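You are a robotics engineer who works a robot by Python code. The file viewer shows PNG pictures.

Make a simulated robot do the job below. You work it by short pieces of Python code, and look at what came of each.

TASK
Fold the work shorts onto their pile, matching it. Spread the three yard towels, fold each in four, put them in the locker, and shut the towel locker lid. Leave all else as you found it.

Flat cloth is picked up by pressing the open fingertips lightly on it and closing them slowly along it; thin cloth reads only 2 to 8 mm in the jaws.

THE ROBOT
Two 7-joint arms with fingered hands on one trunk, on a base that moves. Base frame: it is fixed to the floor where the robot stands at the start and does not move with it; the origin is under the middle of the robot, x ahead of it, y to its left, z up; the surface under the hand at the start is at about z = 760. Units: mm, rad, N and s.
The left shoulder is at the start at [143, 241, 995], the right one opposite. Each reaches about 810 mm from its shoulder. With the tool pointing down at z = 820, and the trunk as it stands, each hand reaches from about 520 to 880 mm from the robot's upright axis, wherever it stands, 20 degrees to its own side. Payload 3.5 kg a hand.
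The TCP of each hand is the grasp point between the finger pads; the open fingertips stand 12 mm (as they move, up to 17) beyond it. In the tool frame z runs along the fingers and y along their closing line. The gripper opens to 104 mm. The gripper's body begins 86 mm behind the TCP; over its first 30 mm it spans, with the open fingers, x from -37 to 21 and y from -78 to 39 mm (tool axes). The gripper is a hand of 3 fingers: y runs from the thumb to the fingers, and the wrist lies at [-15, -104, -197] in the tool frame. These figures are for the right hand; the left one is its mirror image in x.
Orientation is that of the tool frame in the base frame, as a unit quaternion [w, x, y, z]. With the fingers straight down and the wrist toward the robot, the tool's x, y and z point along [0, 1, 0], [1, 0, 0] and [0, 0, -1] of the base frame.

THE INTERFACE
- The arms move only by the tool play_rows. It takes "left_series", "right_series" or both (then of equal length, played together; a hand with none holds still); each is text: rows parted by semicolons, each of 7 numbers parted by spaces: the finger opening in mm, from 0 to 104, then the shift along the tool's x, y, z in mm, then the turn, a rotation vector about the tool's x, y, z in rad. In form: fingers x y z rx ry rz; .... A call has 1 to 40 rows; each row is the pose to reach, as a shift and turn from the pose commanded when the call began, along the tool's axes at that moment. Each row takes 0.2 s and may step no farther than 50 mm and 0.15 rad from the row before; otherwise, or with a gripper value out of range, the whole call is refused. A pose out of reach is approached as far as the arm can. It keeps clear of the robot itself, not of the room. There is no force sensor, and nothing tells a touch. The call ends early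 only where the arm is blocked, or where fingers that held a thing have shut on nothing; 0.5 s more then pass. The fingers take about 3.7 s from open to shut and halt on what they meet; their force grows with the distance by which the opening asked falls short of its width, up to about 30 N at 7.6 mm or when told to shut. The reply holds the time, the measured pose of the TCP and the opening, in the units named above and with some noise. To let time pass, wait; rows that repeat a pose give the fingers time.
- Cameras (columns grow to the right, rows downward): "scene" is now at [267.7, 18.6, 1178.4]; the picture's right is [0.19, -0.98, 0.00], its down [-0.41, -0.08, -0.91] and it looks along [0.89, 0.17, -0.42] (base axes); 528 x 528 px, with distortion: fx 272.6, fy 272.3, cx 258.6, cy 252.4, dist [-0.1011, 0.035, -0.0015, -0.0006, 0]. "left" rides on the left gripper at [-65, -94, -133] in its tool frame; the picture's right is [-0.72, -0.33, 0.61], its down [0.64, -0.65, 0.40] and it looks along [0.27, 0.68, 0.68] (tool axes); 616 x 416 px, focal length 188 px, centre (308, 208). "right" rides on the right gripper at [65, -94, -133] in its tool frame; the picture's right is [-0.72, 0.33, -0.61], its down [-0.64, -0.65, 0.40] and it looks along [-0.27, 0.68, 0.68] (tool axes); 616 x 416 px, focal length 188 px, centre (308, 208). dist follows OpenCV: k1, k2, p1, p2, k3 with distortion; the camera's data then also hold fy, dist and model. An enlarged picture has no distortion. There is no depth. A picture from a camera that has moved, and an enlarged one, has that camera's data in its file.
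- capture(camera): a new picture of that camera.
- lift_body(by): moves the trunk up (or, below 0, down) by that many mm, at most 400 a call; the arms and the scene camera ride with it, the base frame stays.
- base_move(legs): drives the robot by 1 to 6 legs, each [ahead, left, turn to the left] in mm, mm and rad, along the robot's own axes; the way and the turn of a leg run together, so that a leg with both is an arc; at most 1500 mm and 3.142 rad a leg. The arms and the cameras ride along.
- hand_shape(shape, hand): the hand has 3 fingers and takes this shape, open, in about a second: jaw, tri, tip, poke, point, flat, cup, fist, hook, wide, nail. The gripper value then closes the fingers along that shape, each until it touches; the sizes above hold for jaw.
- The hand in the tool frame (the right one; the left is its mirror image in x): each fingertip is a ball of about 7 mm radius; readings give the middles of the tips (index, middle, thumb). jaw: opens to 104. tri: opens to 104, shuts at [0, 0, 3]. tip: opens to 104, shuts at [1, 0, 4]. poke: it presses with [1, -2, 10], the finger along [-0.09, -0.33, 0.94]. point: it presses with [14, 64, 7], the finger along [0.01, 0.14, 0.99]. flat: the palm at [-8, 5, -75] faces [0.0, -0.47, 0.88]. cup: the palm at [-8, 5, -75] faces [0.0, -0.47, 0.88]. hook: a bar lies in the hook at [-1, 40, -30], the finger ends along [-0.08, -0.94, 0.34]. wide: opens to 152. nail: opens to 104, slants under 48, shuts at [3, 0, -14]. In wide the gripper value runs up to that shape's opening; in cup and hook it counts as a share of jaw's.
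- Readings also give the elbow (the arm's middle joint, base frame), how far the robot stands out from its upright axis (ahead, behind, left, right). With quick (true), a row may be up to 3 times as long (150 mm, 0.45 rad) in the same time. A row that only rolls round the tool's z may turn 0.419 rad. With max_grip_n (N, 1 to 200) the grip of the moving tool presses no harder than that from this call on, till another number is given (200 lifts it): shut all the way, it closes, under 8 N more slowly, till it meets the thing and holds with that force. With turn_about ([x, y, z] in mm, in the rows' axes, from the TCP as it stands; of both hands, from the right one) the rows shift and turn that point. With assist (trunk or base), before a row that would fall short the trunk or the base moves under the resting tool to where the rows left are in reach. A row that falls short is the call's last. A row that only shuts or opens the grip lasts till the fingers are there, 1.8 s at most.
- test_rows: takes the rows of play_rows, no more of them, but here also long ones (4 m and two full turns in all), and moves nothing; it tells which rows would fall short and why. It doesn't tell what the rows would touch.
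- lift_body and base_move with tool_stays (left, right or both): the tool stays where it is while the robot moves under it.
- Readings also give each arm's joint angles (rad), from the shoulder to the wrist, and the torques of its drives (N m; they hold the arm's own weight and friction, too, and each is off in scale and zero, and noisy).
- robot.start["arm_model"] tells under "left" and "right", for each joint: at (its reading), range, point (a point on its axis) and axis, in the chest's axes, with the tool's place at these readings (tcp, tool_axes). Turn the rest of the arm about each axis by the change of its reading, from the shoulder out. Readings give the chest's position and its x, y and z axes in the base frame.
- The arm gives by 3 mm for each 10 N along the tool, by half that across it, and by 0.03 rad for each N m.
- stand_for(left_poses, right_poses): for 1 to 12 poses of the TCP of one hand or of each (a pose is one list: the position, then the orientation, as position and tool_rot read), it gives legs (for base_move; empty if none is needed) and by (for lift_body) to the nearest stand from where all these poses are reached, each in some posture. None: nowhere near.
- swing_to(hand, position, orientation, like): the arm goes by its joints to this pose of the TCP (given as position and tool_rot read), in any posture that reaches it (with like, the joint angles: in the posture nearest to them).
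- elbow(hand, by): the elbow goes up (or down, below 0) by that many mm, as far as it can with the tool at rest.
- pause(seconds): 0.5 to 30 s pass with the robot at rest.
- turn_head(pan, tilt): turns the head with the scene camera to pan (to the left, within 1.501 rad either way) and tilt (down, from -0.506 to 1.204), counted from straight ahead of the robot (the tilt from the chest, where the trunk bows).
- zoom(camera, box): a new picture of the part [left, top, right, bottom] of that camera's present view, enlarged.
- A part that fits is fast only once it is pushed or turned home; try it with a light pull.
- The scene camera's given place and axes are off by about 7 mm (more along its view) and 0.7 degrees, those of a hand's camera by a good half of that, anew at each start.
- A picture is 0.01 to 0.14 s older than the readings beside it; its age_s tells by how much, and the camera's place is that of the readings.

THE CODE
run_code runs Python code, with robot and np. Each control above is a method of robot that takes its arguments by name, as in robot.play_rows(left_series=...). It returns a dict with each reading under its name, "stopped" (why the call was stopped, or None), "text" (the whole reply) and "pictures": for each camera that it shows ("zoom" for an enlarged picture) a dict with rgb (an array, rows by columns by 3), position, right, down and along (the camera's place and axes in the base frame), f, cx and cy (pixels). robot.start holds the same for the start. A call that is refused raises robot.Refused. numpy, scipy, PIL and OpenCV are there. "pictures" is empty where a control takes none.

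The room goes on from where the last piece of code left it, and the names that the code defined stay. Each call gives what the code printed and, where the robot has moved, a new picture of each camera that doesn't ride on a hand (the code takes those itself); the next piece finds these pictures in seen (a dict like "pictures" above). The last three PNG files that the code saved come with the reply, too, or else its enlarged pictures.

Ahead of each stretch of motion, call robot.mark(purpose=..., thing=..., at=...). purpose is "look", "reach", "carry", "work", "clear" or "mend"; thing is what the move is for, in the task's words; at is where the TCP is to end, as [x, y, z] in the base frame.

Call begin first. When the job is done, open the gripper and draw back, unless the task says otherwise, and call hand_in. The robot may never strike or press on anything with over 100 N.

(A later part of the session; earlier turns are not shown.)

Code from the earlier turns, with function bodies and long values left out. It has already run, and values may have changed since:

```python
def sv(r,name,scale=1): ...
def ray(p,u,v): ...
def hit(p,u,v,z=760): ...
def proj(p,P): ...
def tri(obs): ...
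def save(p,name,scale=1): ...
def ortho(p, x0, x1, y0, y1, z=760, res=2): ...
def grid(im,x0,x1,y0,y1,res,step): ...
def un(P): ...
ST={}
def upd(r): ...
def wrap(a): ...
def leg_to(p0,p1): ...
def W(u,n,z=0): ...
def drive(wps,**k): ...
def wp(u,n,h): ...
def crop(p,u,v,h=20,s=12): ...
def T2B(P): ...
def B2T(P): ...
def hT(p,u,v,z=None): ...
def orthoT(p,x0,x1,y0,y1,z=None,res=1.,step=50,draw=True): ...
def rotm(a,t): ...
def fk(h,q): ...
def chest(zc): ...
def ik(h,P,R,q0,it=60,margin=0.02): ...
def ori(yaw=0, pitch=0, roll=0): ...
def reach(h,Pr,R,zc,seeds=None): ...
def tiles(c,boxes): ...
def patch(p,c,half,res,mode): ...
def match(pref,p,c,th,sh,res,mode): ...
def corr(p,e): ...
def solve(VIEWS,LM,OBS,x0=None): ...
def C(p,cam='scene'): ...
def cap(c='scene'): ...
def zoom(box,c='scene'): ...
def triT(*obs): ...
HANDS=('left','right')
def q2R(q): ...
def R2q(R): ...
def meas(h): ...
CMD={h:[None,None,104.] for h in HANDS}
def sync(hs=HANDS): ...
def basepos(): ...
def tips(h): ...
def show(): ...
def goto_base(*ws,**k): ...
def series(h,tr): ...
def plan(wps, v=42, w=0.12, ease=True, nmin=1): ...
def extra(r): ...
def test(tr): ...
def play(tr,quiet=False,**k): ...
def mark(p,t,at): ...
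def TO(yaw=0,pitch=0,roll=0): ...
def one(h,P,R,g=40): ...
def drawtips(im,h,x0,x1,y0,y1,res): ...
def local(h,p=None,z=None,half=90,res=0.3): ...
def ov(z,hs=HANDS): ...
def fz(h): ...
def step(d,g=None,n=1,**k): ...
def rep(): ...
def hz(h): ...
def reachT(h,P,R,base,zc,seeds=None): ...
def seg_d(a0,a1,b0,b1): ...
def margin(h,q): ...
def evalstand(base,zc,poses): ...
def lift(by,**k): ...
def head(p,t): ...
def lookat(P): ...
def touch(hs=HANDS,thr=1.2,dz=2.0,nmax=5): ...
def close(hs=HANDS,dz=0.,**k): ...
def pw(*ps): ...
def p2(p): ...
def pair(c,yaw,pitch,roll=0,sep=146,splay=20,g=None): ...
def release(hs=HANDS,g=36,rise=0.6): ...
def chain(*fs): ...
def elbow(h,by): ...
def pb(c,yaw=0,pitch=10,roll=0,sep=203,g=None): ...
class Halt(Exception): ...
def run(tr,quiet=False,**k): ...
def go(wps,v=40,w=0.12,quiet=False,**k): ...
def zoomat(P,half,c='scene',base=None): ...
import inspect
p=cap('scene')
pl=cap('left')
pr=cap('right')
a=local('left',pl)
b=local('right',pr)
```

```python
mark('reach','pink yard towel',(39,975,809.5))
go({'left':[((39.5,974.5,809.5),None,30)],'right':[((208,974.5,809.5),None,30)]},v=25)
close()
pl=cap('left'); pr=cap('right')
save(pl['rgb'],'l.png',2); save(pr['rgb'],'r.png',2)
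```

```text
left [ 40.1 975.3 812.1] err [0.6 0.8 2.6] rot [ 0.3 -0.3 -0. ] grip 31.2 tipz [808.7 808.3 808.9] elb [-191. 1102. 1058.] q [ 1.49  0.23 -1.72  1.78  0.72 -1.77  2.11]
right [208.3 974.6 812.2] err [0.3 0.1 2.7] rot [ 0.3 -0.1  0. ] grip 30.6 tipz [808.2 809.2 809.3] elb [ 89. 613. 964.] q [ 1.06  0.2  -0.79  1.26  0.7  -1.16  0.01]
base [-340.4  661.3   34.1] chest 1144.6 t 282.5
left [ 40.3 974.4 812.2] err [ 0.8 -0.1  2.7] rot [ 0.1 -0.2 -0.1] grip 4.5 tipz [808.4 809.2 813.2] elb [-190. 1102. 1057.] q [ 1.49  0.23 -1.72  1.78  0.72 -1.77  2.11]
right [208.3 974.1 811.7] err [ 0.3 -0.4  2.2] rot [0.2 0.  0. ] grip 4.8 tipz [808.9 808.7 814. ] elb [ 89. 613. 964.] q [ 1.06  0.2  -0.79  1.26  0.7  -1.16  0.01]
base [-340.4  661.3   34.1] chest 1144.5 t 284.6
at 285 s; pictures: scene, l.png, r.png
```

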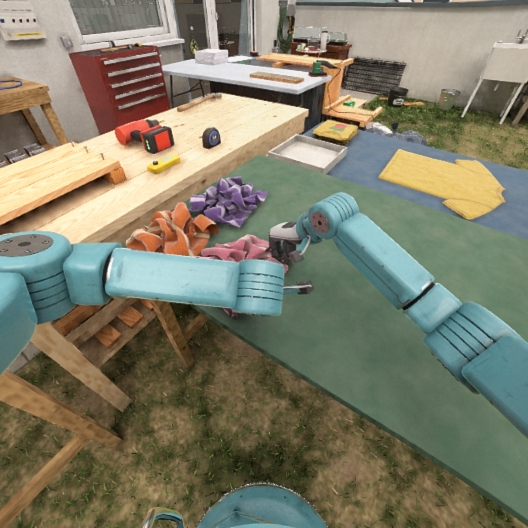

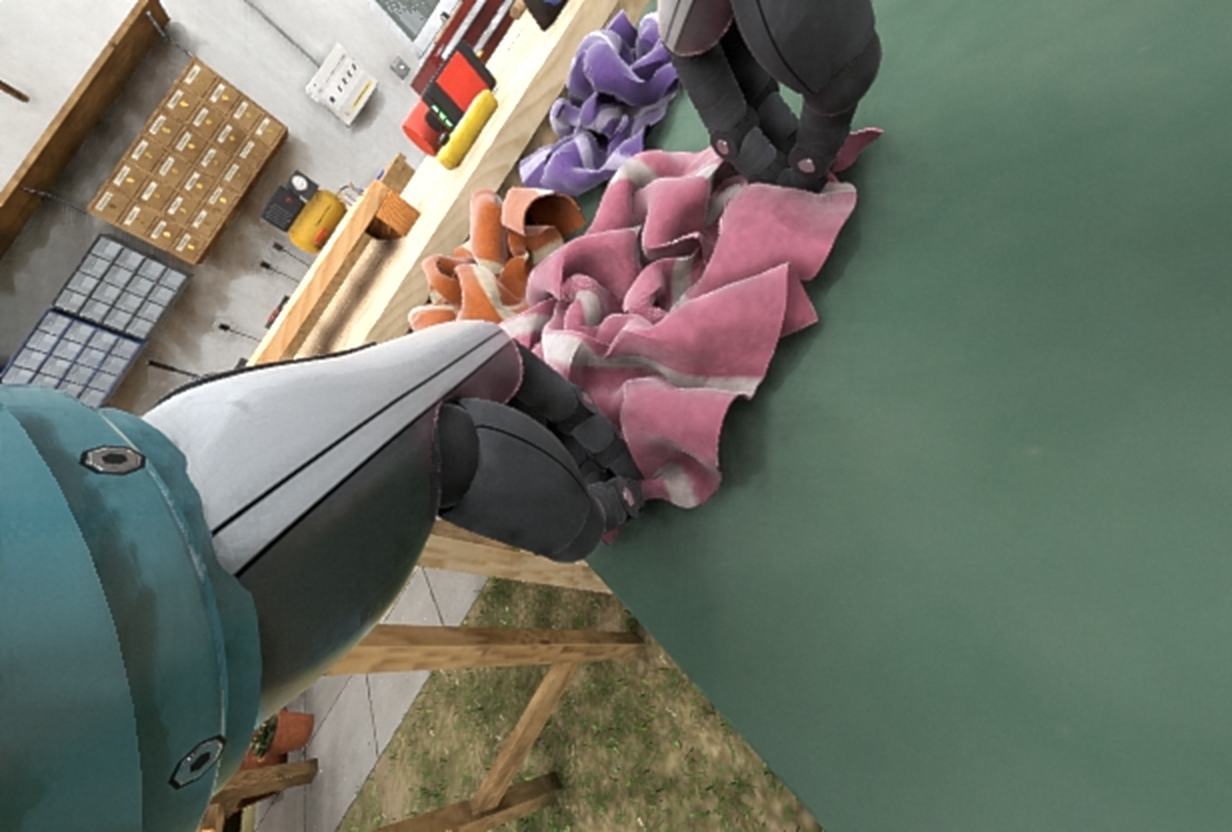

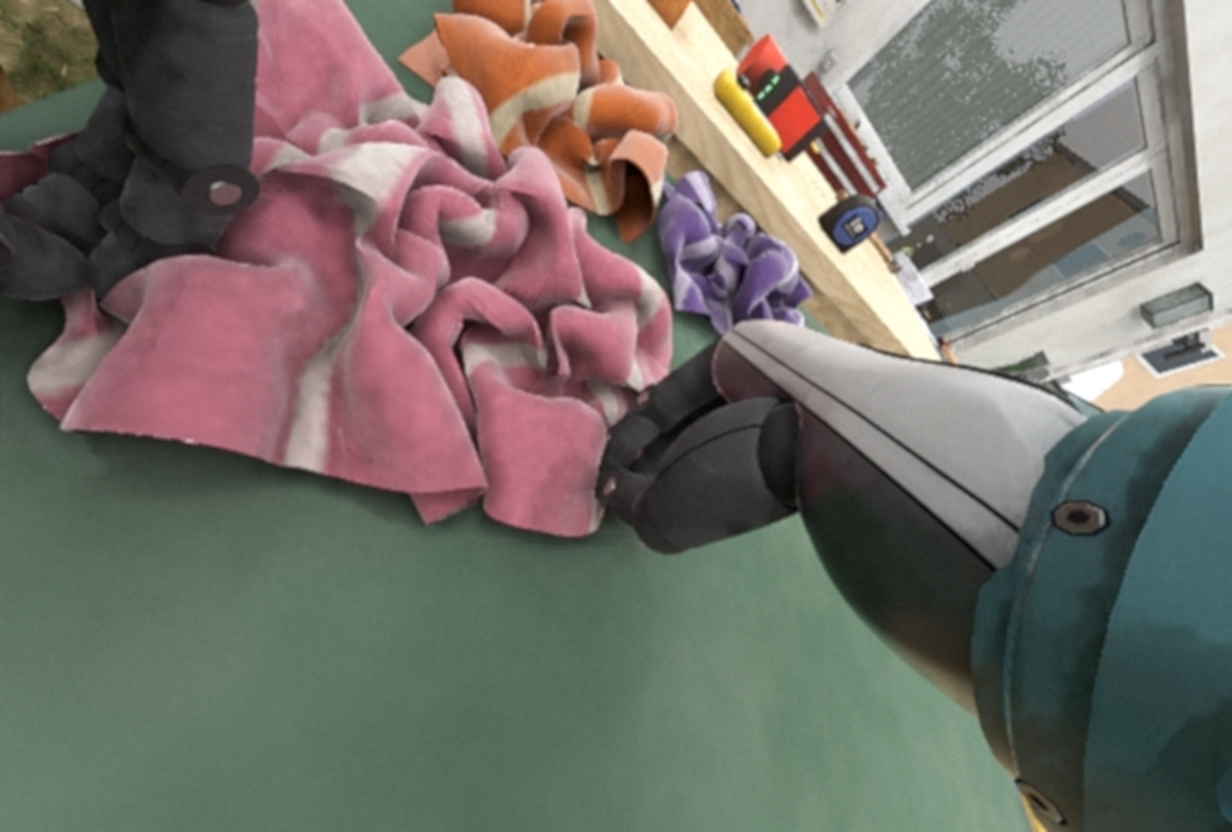

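```python
def tw(c,yaw,pitch,sep,splay=10,g=None,roll=0): return pair(c,yaw,pitch,roll,sep=sep,splay=splay,g=g)
w1={'left':((38,968,880),TO(58,5),0),'right':((212,955,880),TO(70,5),0)}
w2=tw((118,935,990),58,20,220,g=0)
w3=tw((110,925,1110),34,45,280,g=0)
tr=plan(pw(w1,w2,w3),v=40); print(len(tr['left'])); r=test(tr)
print(ST.get('chest'), [k for k in ST.keys()])
```

```text
13
right hand would fall short: row 13 (row 13: joint 4 at its end (1 is at the shoulder); short by 5.0 mm and 0.017 rad; the last pose is in reach with the trunk moved by 50.0 mm; with assist the robot looks for a place from which the rows are in reach)
left fingertips at the last pose, as now bent (base frame): [[1770.0, 238.0, 1113.0], [1787.0, 240.0, 1115.0], [1776.0, 249.0, 1110.0]]
right fingertips at the last pose, as now bent (base frame): [[1507.0, 200.0, 1111.0], [1489.0, 193.0, 1115.0], [1499.0, 203.0, 1113.0]]
None ['stopped', 'time_s', 'left_position', 'left_tool_rot', 'left_grip_width', 'left_shape', 'left_fingertips', 'left_joint angles', 'left_joint torques', 'left_elbow', 'right_position', 'right_tool_rot', 'right_grip_width', 'right_shape', 'right_fingertips', 'right_joint angles', 'right_joint torques', 'right_elbow', 'trunk travel left (down, up)', 'robot x, y, heading', 'stands out', 'chest position', 'chest axes', 'head pan, tilt', 'arm_model', 'cut short', 'stopped in leg 1', "left joints allow a turn about the tool's z of", "right joints allow a turn about the tool's z of", 'the left hand was carried 19.0 mm aside', 'the right hand was carried 10.0 mm aside']
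at 285 s; pictures: scene
```

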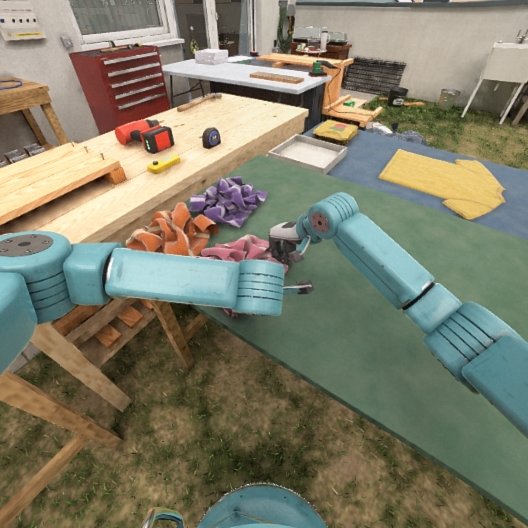

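```python
w1={'left':((40,968,880),TO(58,5),0),'right':((214,955,880),TO(70,5),0)}
w2=tw((130,940,990),58,18,220,g=0)
w3=tw((140,935,1100),34,35,280,g=0)
mark('work','pink yard towel: lift and spread',(140,935,1100))
go(pw(w1,w2,w3),v=40)
p=cap('scene'); save(p,'s.png',2)
pl=cap('left'); pr=cap('right')
save(pl,'l.png',1.5); save(pr,'r.png',1.5)
```

```text
left [  60.7 1051.2 1100.1] err [-1.1  0.1  0.1] rot [-0.1 -0.1  0.3] grip 2.1 tipz [1101.1 1102.7 1100.9] elb [-307. 1170. 1252.] q [ 2.23  0.66 -1.84  2.26  0.6  -1.35  1.61]
right [ 218.8  817.9 1100.2] err [ 0.5 -1.   0.2] rot [-0.1  0.2  0.1] grip 0.0 tipz [1099.3 1102.1 1103. ] elb [132. 503. 997.] q [ 1.06  0.58 -0.47  2.34  0.38 -1.65  0.59]
base [-340.4  661.3   34.1] chest 1145.2 t 287.6
at 288 s; pictures: scene, s.png, l.png, r.png
```

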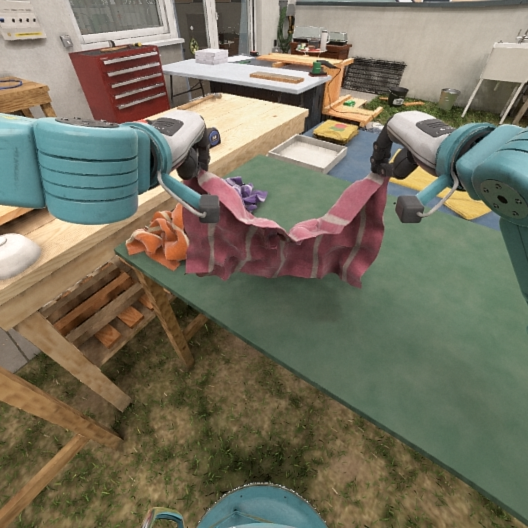

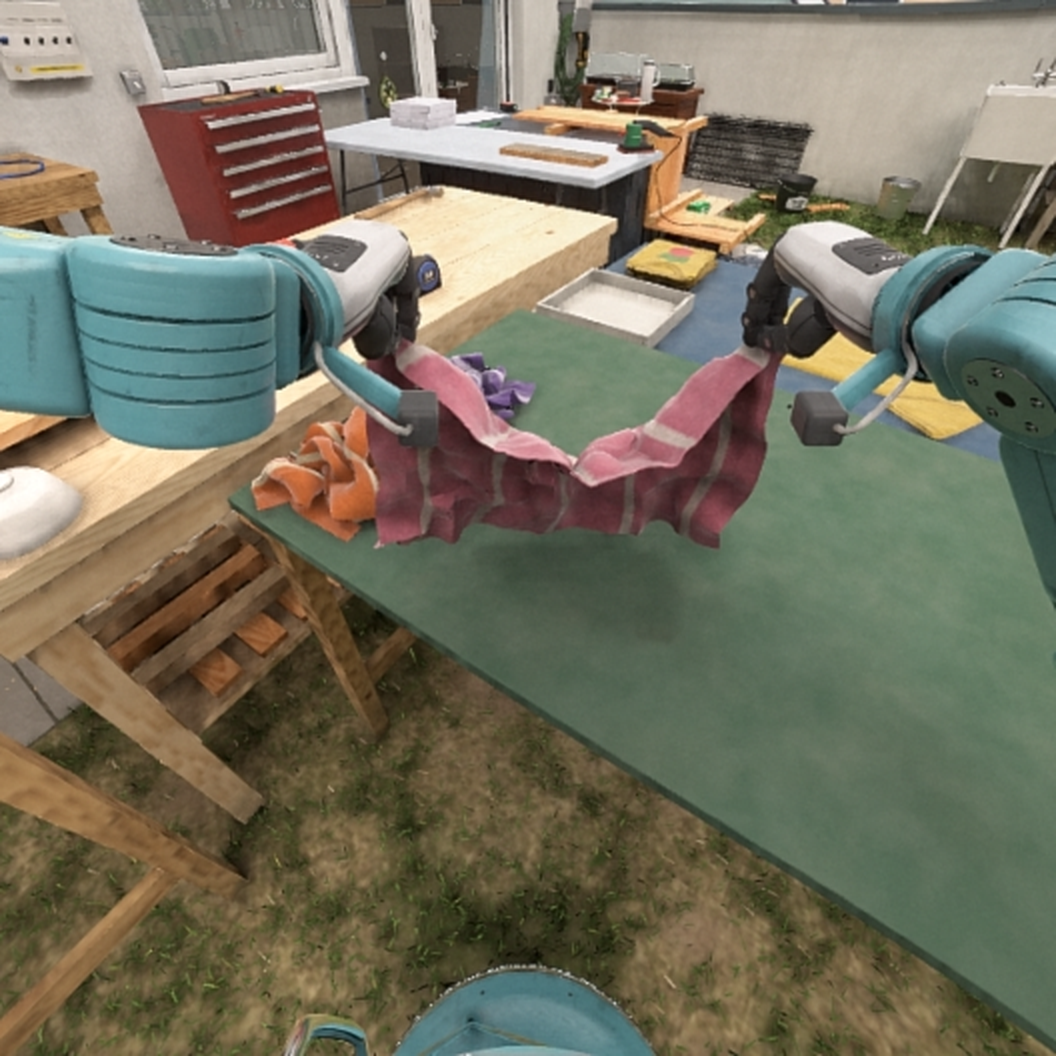

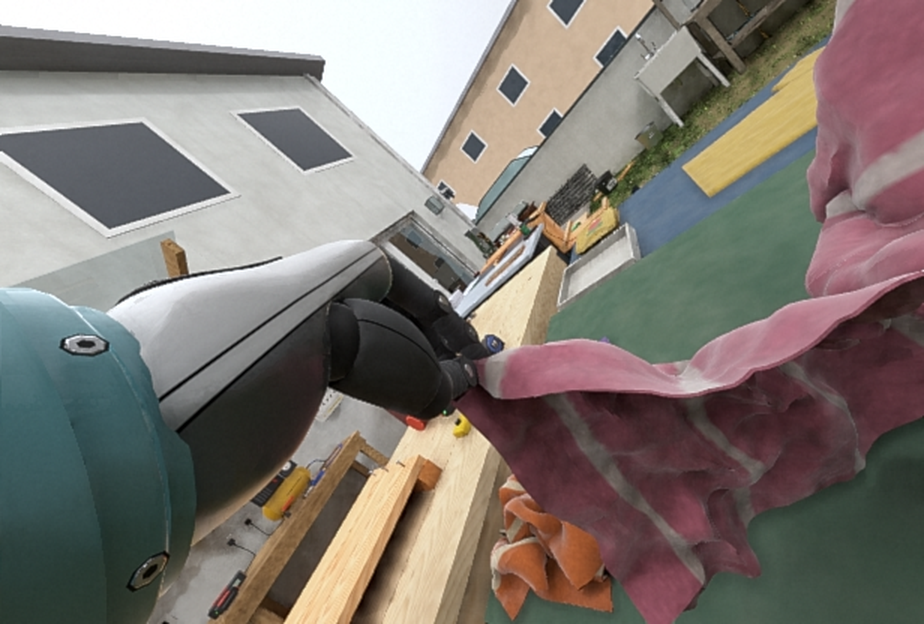

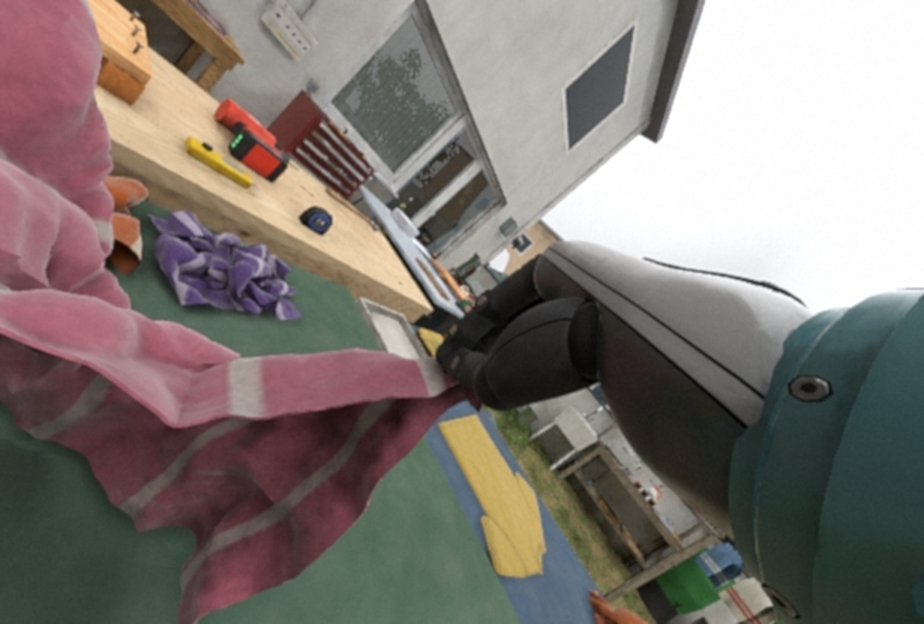

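```python
k=2/1.5
m=triT((p,580,480),(pr,180*k,425*k)); print('mid',m)
m2=triT((p,575,465),(pl,810*k,295*k)); print('mid2',m2)
b=triT((p,720,548),(pr,192*k,620*k)); print('br',b)
print('stripe R', triT((p,668,433),(pr,246*k,390*k)))
print('stripe L', triT((p,493,440),(pl,683*k,380*k)))
print('stripe bottom', triT((p,626,533),(pr,125*k,510*k)), triT((p,686,528),(pr,185*k,575*k)))
```

```text
mid (array([220.6, 948.6, 865.6]), array([  5. ,   6.5,   5.6, -14.6]))
mid2 (array([123. , 920.1, 998.6]), array([ 1. , -3.5,  8.2,  6.7]))
br (array([186.8, 788.4, 903.2]), array([ 0.9,  0.4, -0.2, -2.7]))
stripe R (array([ 155.4,  854.7, 1028. ]), array([ 0.8,  2.5,  3.9, -5.4]))
stripe L (array([  82.1,  977.3, 1020.8]), array([ 0.4, -0.6,  0.8,  1.6]))
stripe bottom (array([177.9, 875.4, 871.9]), array([  2.9,   2.9,   3.1, -10. ])) (array([181.2, 816.7, 913.8]), array([  4.3,   2.5,  -0.3, -12.6]))
at 288 s; pictures: none, as the robot has not moved
```

```python
mark('carry','pink yard towel',(360,730,1070))
goto_base((-380,740,0))
show()
for h in HANDS: CMD[h][2]=0
go(pw(tw((370,730,1075),0,35,345,g=0)),v=40)
p=cap('scene'); save(p,'s.png',2)
pl=cap('left'); pr=cap('right')
save(pl,'l.png',1.5); save(pr,'r.png',1.5)
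```

```text
[[-14.99  88.16  -0.6 ]]
[1674.5, 749.0, -2.005] want [1678.985  747.667   -2.012]
left [ 171.5  837.6 1100.3] err [0. 0. 0.] rot [0. 0. 0.] grip 2.4 tipz [1099.2 1103.1 1101.7] elb [ -67. 1144. 1252.] q [ 2.23  0.66 -1.84  2.26  0.59 -1.35  1.61]
right [ 172.   556.6 1100.1] err [0. 0. 0.] rot [0. 0. 0.] grip 0.3 tipz [1099.  1101.9 1101.5] elb [-77. 344. 997.] q [ 1.06  0.58 -0.47  2.34  0.38 -1.65  0.59]
base [-379.3  735.4    0.4] chest 1145.2 t 290.3
left [ 370.   902.2 1074.7] err [-0.  -0.3 -0.3] rot [ 0.  -0.1 -0. ] grip 2.4 tipz [1073.6 1077.5 1076.1] elb [ -36. 1116. 1212.] q [ 2.04  0.56 -1.92  1.43  0.59 -0.7   1.31]
right [ 369.7  557.5 1074.7] err [-0.3  0.  -0.3] rot [0.  0.3 0.1] grip 0.3 tipz [1073.6 1076.5 1076.1] elb [ -29.  407. 1029.] q [ 1.26  0.36 -0.57  1.45  0.33 -1.07  0.35]
base [-379.3  735.5    0.4] chest 1146.9 t 292.4
at 293 s; pictures: scene, s.png, l.png, r.png
```

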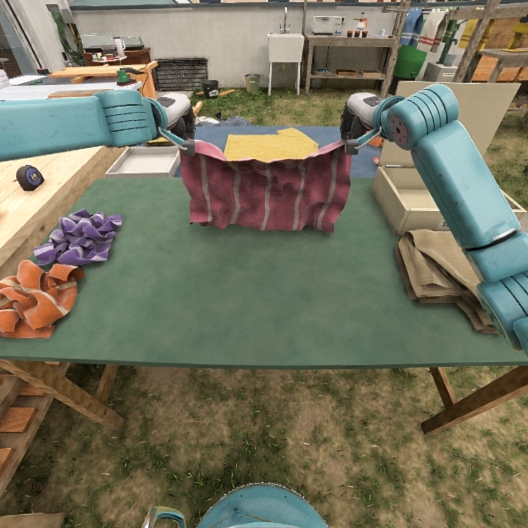

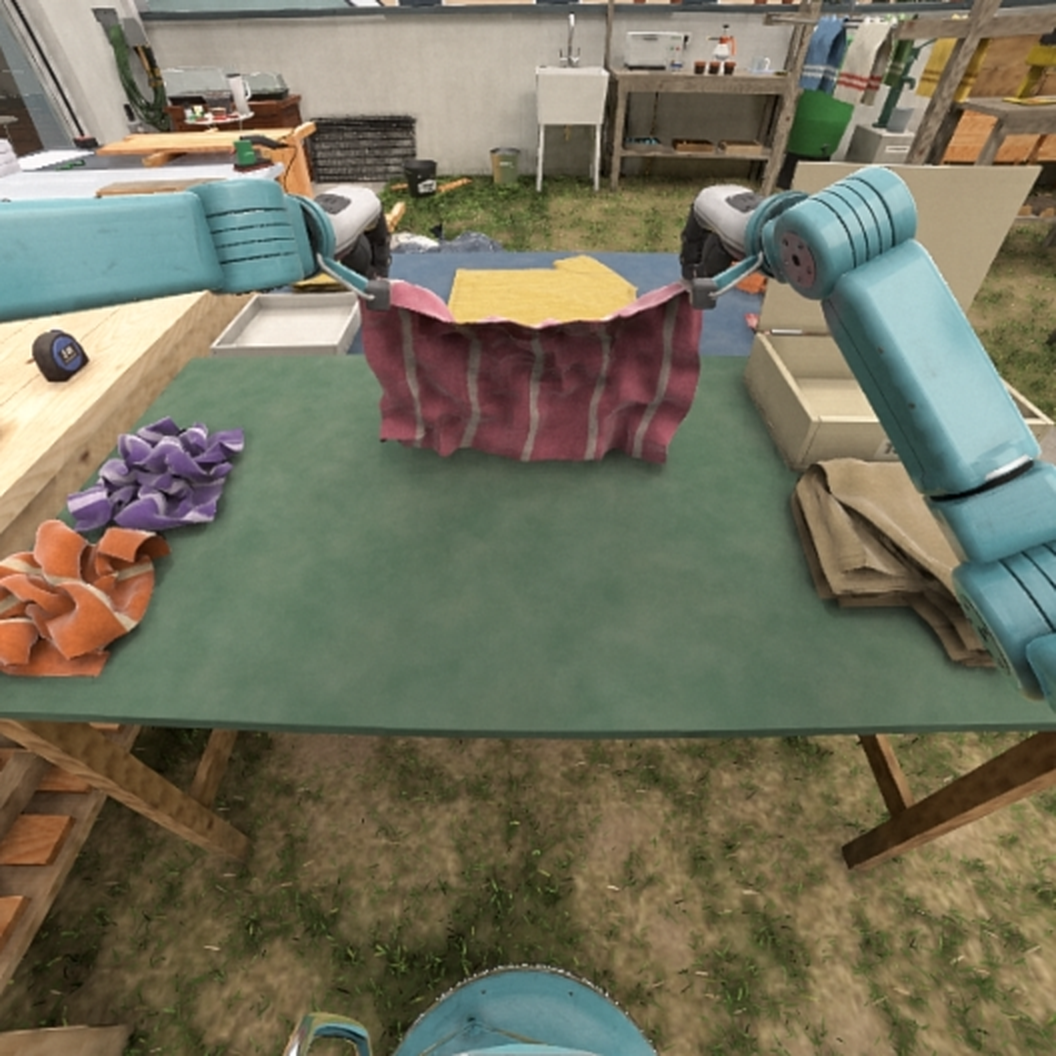

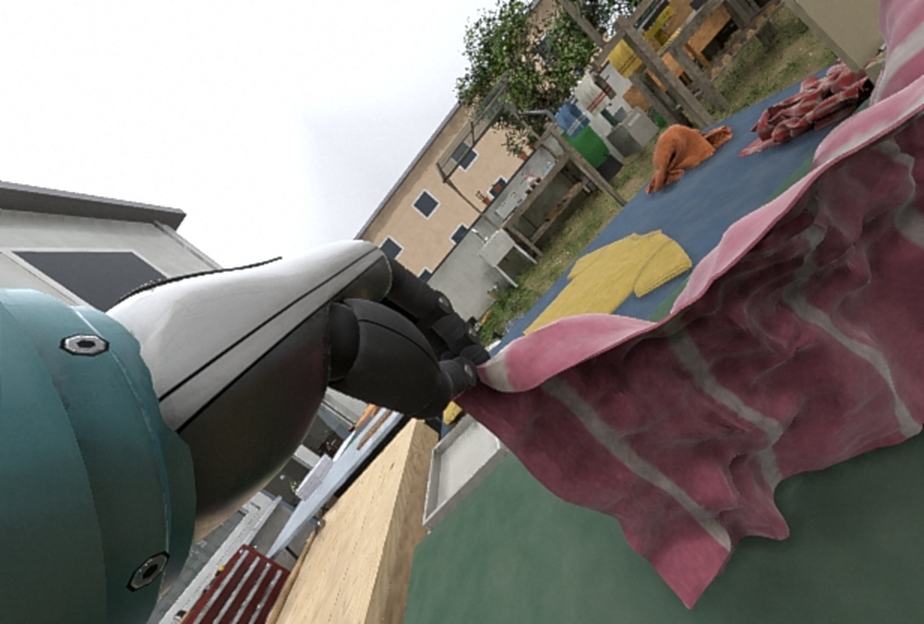

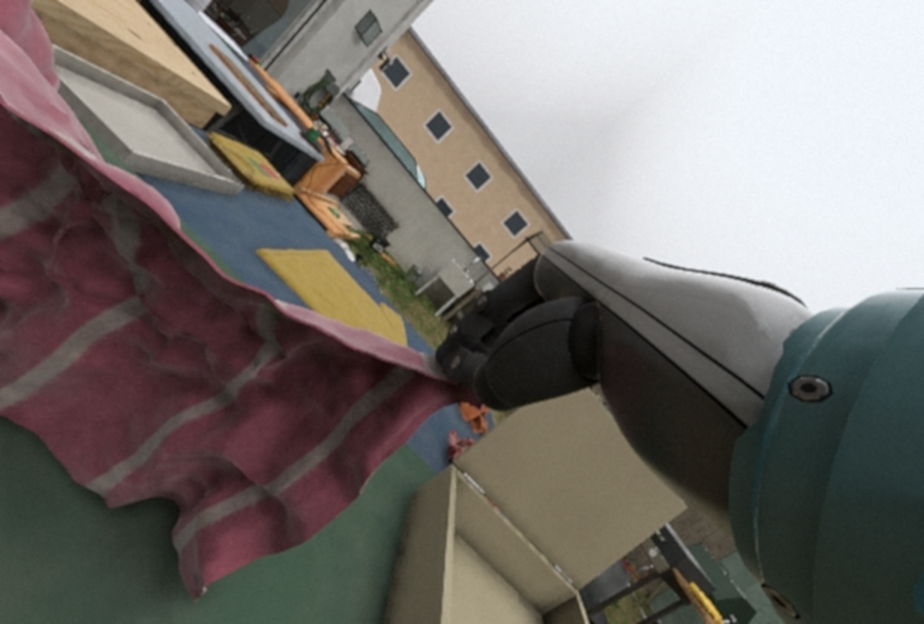

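```python
def rayT(p,u,v):
    a=np.array(hT(p,u,v,800.));b=np.array(hT(p,u,v,700.))
    if len(a)==2: a=np.r_[a,800];b=np.r_[b,700]
    return a,b
def onX(p,u,v,X):
    a,b=rayT(p,u,v);t=(X-a[0])/(b[0]-a[0]);return (a+t*(b-a)).round(0)
for uv in [(385,280),(420,292),(455,322),(530,326),(600,321),(640,300),(690,280),(380,440),(450,448),(528,461),(590,460),(665,463)]:
    print(uv,onX(p,*uv,370))
z=zoom([170,120,360,250]); save(z,'z.png')
z2=zoom([385,215,528,345]); save(z2,'z2.png')
```

```text
(385, 280) [370. 318. 590.]
(420, 292) [370. 162. 519.]
(455, 322) [370. -93. 299.]
(530, 326) [ 370. -475.  250.]
(600, 321) [ 370. -738.  296.]
(640, 300) [ 370. -717.  459.]
(690, 280) [ 370. -717.  585.]
(380, 440) [  370.  -640. -2349.]
(450, 448) [  370. -1878. -3106.]
(528, 461) [  370. -3905. -4412.]
(590, 460) [  370. -4259. -3746.]
(665, 463) [  370. -4460. -3124.]
at 295 s; pictures: z.png, z2.png
```

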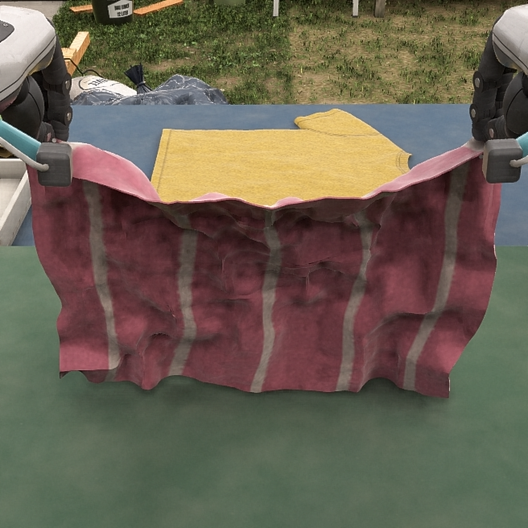

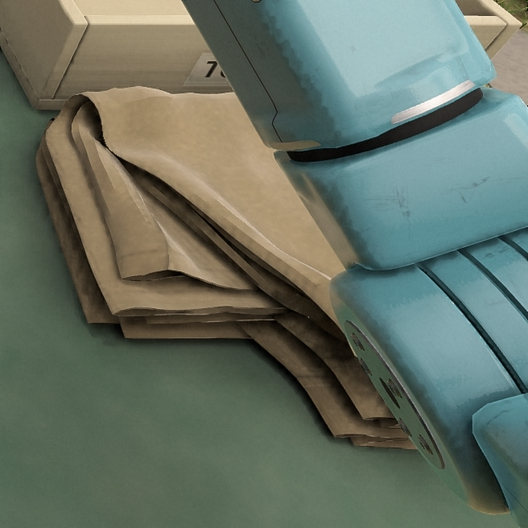

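```python
for uv in [(385,280),(420,292),(455,322),(530,326),(600,321),(640,300),(690,280),(380,440),(450,448),(528,461),(590,460),(665,463)]:
    print(uv,onX(p,uv[0]/2,uv[1]/2,370), onX(p,uv[0]/2,uv[1]/2,350))
print(triT((p,665,463),(pr,195*k,597*k)), triT((p,380,440),(pl,690*k,606*k)), triT((p,590,460),(pr,90*k,490*k)))
```

```text
(385, 280) [ 370.  889. 1066.] [ 350.  884. 1074.]
(420, 292) [ 370.  853. 1052.] [ 350.  849. 1060.]
(455, 322) [ 370.  817. 1016.] [ 350.  814. 1026.]
(530, 326) [ 370.  732. 1011.] [ 350.  732. 1021.]
(600, 321) [ 370.  653. 1017.] [ 350.  656. 1027.]
(640, 300) [ 370.  611. 1042.] [ 350.  615. 1051.]
(690, 280) [ 370.  559. 1066.] [ 350.  566. 1074.]
(380, 440) [370. 933. 847.] [350. 926. 863.]
(450, 448) [370. 839. 833.] [350. 836. 849.]
(528, 461) [370. 733. 809.] [350. 733. 826.]
(590, 460) [370. 647. 811.] [350. 650. 828.]
(665, 463) [370. 541. 806.] [350. 548. 823.]
(array([366.7, 542.8, 809.5]), array([ 0.,  0., -0., -0.])) (array([357.7, 929. , 857.6]), array([ 0.2,  0. , -0.3,  0.3])) (array([377.8, 648.7, 807.3]), array([-0.8, -0.5, -0.1,  2.6]))
at 295 s; pictures: none, as the robot has not moved
```

```python
def tw2(c,pitch,sep,dx=0,dz=0,splay=10,g=0):
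    o=tw(c,0,pitch,sep,splay=splay,g=g)
    return {'left':(o['left'][0]+[dx/2,0,dz/2],o['left'][1],g),'right':(o['right'][0]-[dx/2,0,dz/2],o['right'][1],g)}
ws=[tw2((335,730,1040),35,370,0,-20),tw2((215,730,925),30,374,8,-15),tw2((128,730,842),25,375,20,-4),tw2((95,730,815),22,375,24,0)]
tr=plan(pw(*ws),v=30); r=test(tr)
mark('work','pink yard towel: lay it out flat',(95,730,815))
run(tr)
p=cap('scene'); save(p,'s.png',2)
save(orthoT(p,0,480,440,1020,z=803,res=0.6),'o.png')
```

```text
every row is in reach
left fingertips at the last pose, as now bent (base frame): [[1624.0, 234.0, 814.0], [1633.0, 220.0, 815.0], [1633.0, 231.0, 817.0]]
right fingertips at the last pose, as now bent (base frame): [[1307.0, 405.0, 813.0], [1293.0, 408.0, 814.0], [1303.0, 412.0, 817.0]]
left [106.7 917.1 815.5] err [-0.3 -0.4  0.5] rot [-0.   0.2  0.1] grip 2.1 tipz [814.1 815.7 816.9] elb [ -95. 1199. 1085.] q [ 1.55  0.89 -2.08  2.26 -0.1  -1.23  1.77]
right [ 82.2 542.6 815.3] err [-0.8  0.1  0.3] rot [-0.  -0.   0.2] grip 0.3 tipz [812.7 815.  816.7] elb [-271.  306.  909.] q [ 0.18  0.74 -0.55  2.35 -0.09 -1.1   0.78]
base [-379.3  735.5    0.4] chest 1145.1 t 298.7
at 299 s; pictures: scene, s.png, o.png
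```

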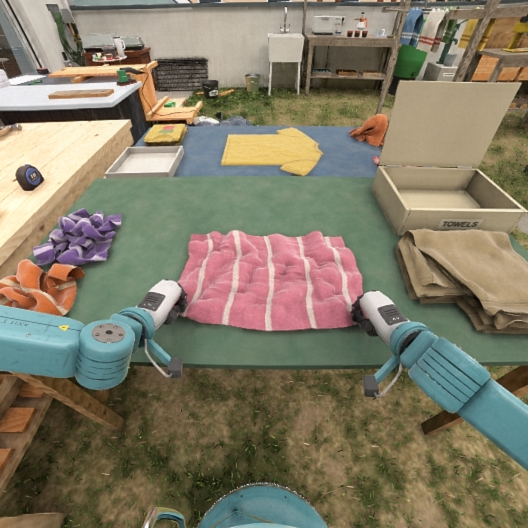

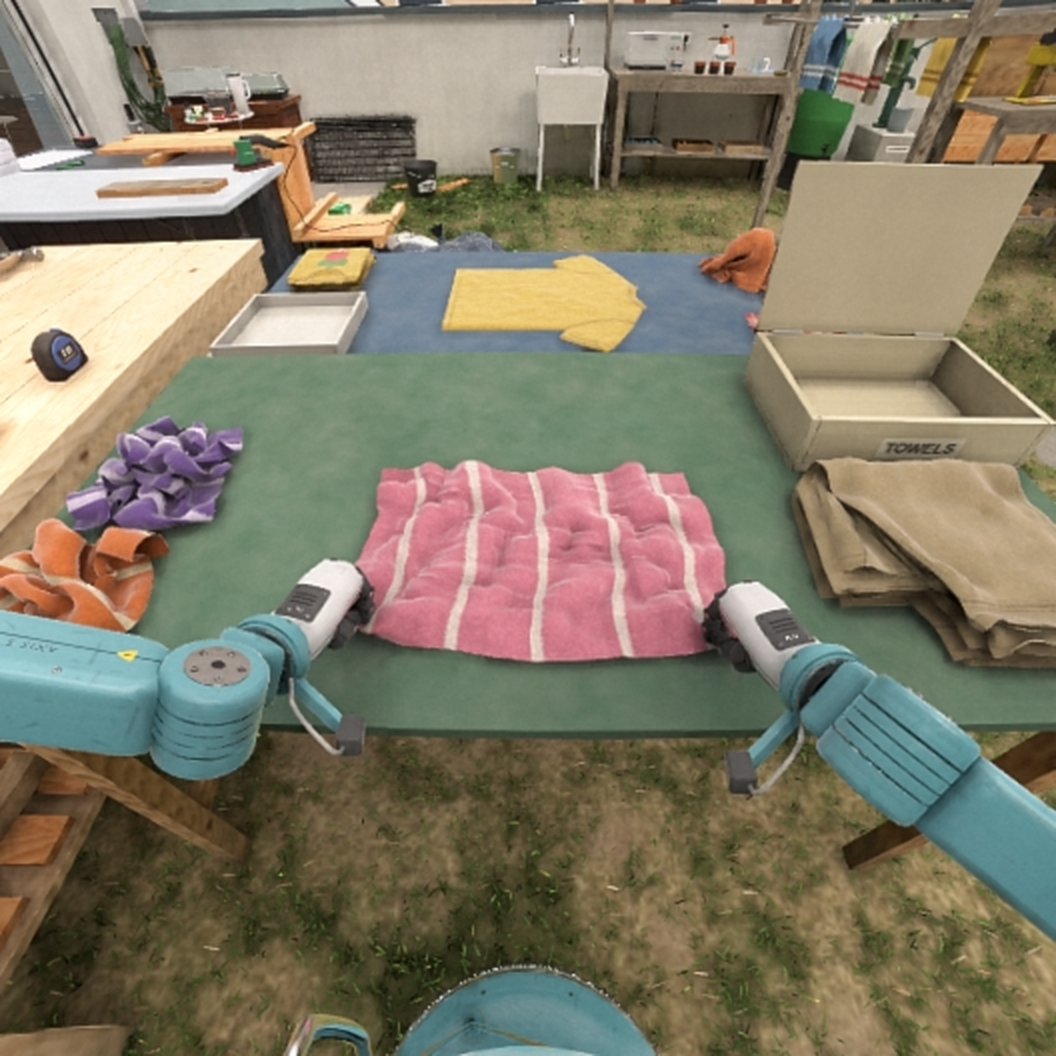

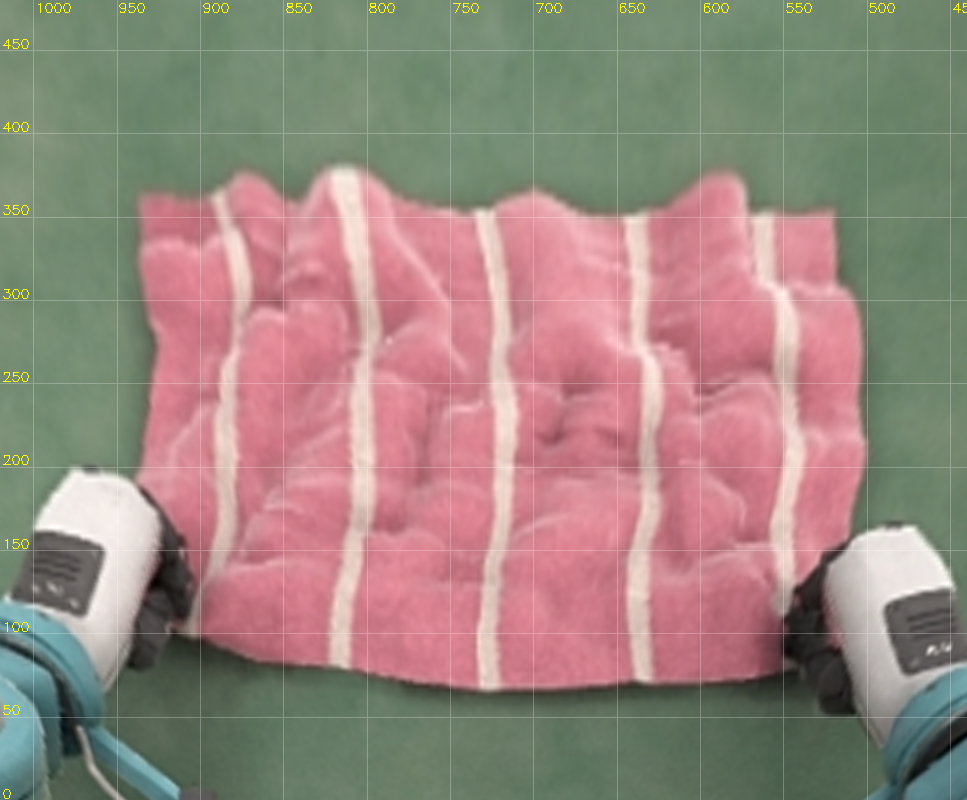

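```python
mark('clear','pink yard towel',(90,730,860))
def f2():
    return plan({'left':[((92,925,835),TO(-10,22),30),((180,945,885),TO(-10,10),30),((335,925,860),TO(-5,0),30)],
                 'right':[((68,535,835),TO(10,22),30),((165,512,885),TO(10,10),30),((325,530,860),TO(5,0),30)]},v=42)
tr=chain(lambda:release(g=30),f2)
run(tr)
p=cap('scene'); save(p,'s.png',2)
save(orthoT(p,0,480,440,1020,z=803,res=0.6),'o.png')
a=local('left'); b=local('right'); save(np.hstack([a,b]),'loc.png')
```

```text
left [334.7 924.  859.5] err [-0.3 -1.  -0.5] rot [-0.1 -0.1 -0.1] grip 30.9 tipz [855.6 855.2 856.5] elb [  -8. 1069. 1137.] q [ 1.77  0.39 -1.97  1.    1.36 -0.71  0.74]
right [324.5 530.1 860.4] err [-0.5  0.1  0.4] rot [-0.3 -0.1  0.1] grip 30.0 tipz [856.1 856.3 857.4] elb [ -39.  420. 1001.] q [ 1.17  0.32 -0.63  1.11  0.53 -1.23  0.3 ]
base [-379.4  735.4    0.4] chest 1146.1 t 303.3
at 303 s; pictures: scene, s.png, o.png, loc.png
```

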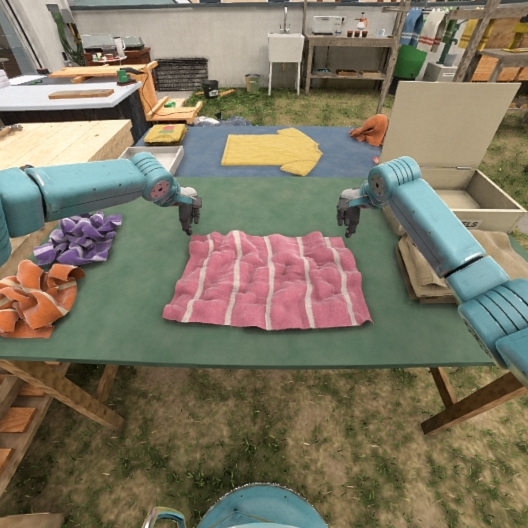

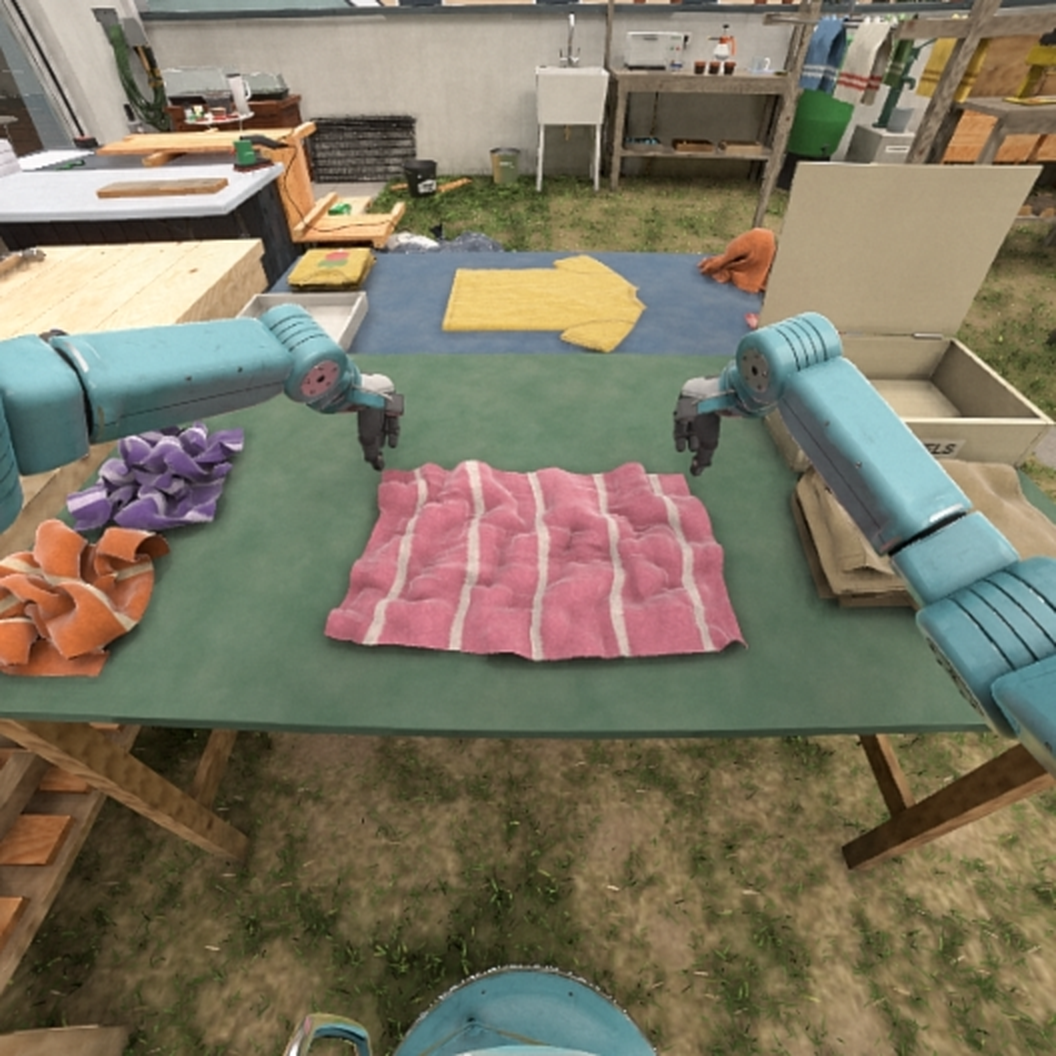

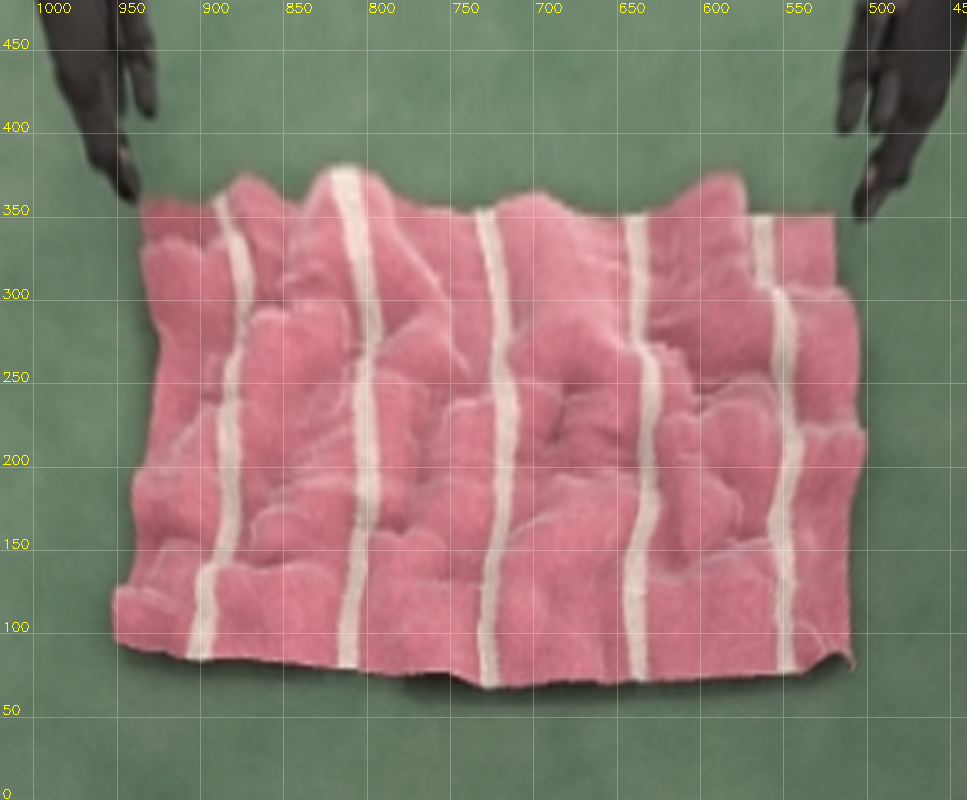

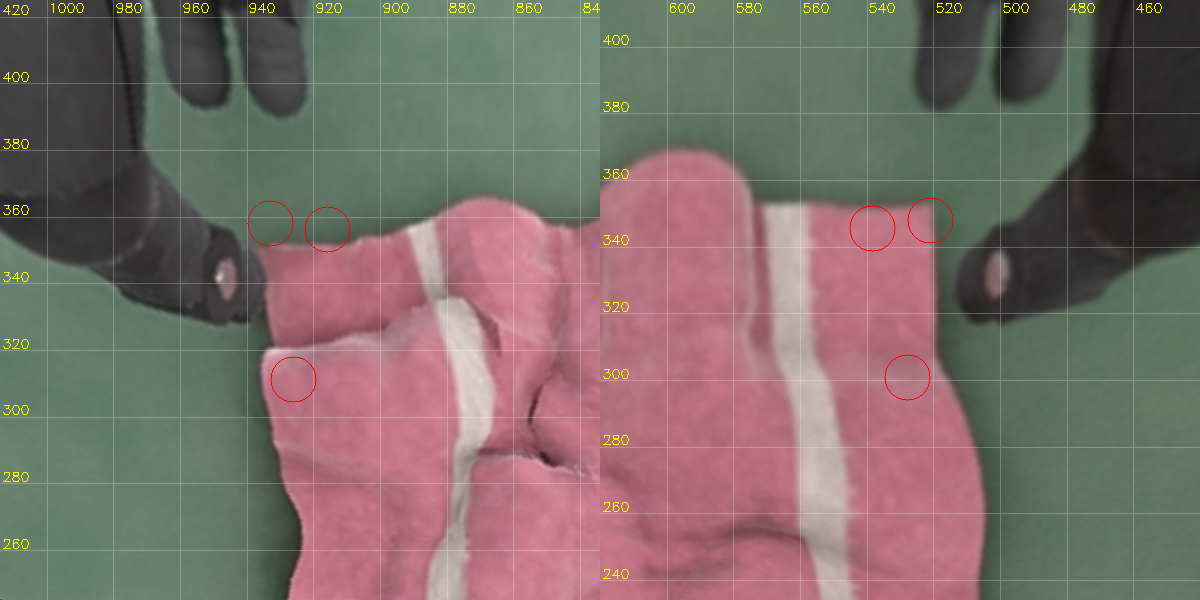

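```python
mark('reach','pink yard towel',(341,919,809.5))
go({'left':[((340,920,830),TO(-3,0),26),((340.5,919,809.5),TO(-3,0),26)],'right':[((340,535,830),TO(3,0),26),((342,536,809.5),TO(3,0),26)]},v=25,quiet=True); rep()
close(quiet=True); rep()
mark('work','pink yard towel: pull it smooth',(352,935,822))
go({'left':[((352,934,822),TO(-5,0),0)],'right':[((350,524,822),TO(5,0),0)]},v=12)
p=cap('scene'); 
save(orthoT(p,0,480,440,1020,z=803,res=0.6),'o.png')
pl=cap('left'); pr=cap('right')
save(pl,'l.png',1.5); save(pr,'r.png',1.5)
```

```text
l cmd 809.5 z 812.7 err [-0.4 -0.1  3.2] g 26.4 tq [11.6 -0.8  0.1] | r cmd 809.5 z 812.6 err [0.4 0.3 3.1] g 27.0 tq [11.9  3.8  0.2]
l cmd 809.5 z 810.1 err [-0.6 -0.4  0.6] g 3.3 tq [14.2 -0.9  0.3] | r cmd 809.5 z 811.0 err [-0.3 -0.1  1.5] g 4.5 tq [12.8  3.8  0.2]
STOPPED: stopped in row 3 (left hand): the held thing left the tool; the commanded pose is now the measured one
!! ended early
left [348.3 929.8 818.3] err [-3.7 -4.2 -3.7] rot [-0.3  0.2  0.5] grip 0.0 tipz [815.  814.  818.5] elb [  -4. 1046. 1102.] q [ 1.65  0.3  -1.91  0.78  1.4  -0.66  0.6 ]
right [347.7 527.1 818.7] err [-2.3  3.1 -3.3] rot [ 0.3  0.1 -0.4] grip 2.4 tipz [815.7 814.4 819.6] elb [ -29.  445. 1008.] q [ 1.21  0.24 -0.63  0.82  0.52 -1.05  0.22]
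base [-379.3  735.5    0.4] chest 1146.0 t 307.7
Traceback (most recent call last):
  File "code97", line 5, in <module>
    go({'left':[((352,934,822),TO(-5,0),0)],'right':[((350,524,822),TO(5,0),0)]},v=12)
    ~~^^^^^^^^^^^^^^^^^^^^^^^^^^^^^^^^^^^^^^^^^^^^^^^^^^^^^^^^^^^^^^^^^^^^^^^^^^^^^^^^
  File "code78", line 8, in go
    def go(wps,v=40,w=0.12,quiet=False,**k): return run(plan(wps,v=v,w=w),quiet=quiet,**k)
                                                    ~~~^^^^^^^^^^^^^^^^^^^^^^^^^^^^^^^^^^^
  File "code78", line 6, in run
    if not play(tr,quiet=quiet,**k): raise Halt('ended early')
                                     ^^^^^^^^^^^^^^^^^^^^^^^^^
Halt: ended early
at 308 s; pictures: scene
```

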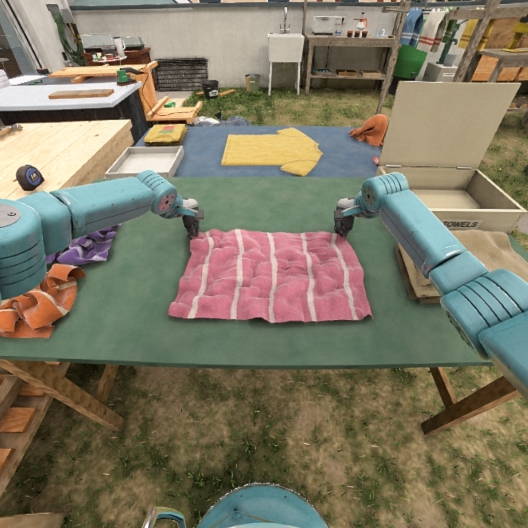

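```python
p=cap('scene'); 
save(orthoT(p,0,480,440,1020,z=803,res=0.6),'o.png')
zl=hz('left'); zr=hz('right')
save(np.hstack([zl['rgb'],zr['rgb']]),'h.png')
a=zoomat((345,925,815),50); b=zoomat((345,530,815),50)
save(a,'za.png')
```

```text
at 308 s; pictures: o.png, h.png, za.png
```

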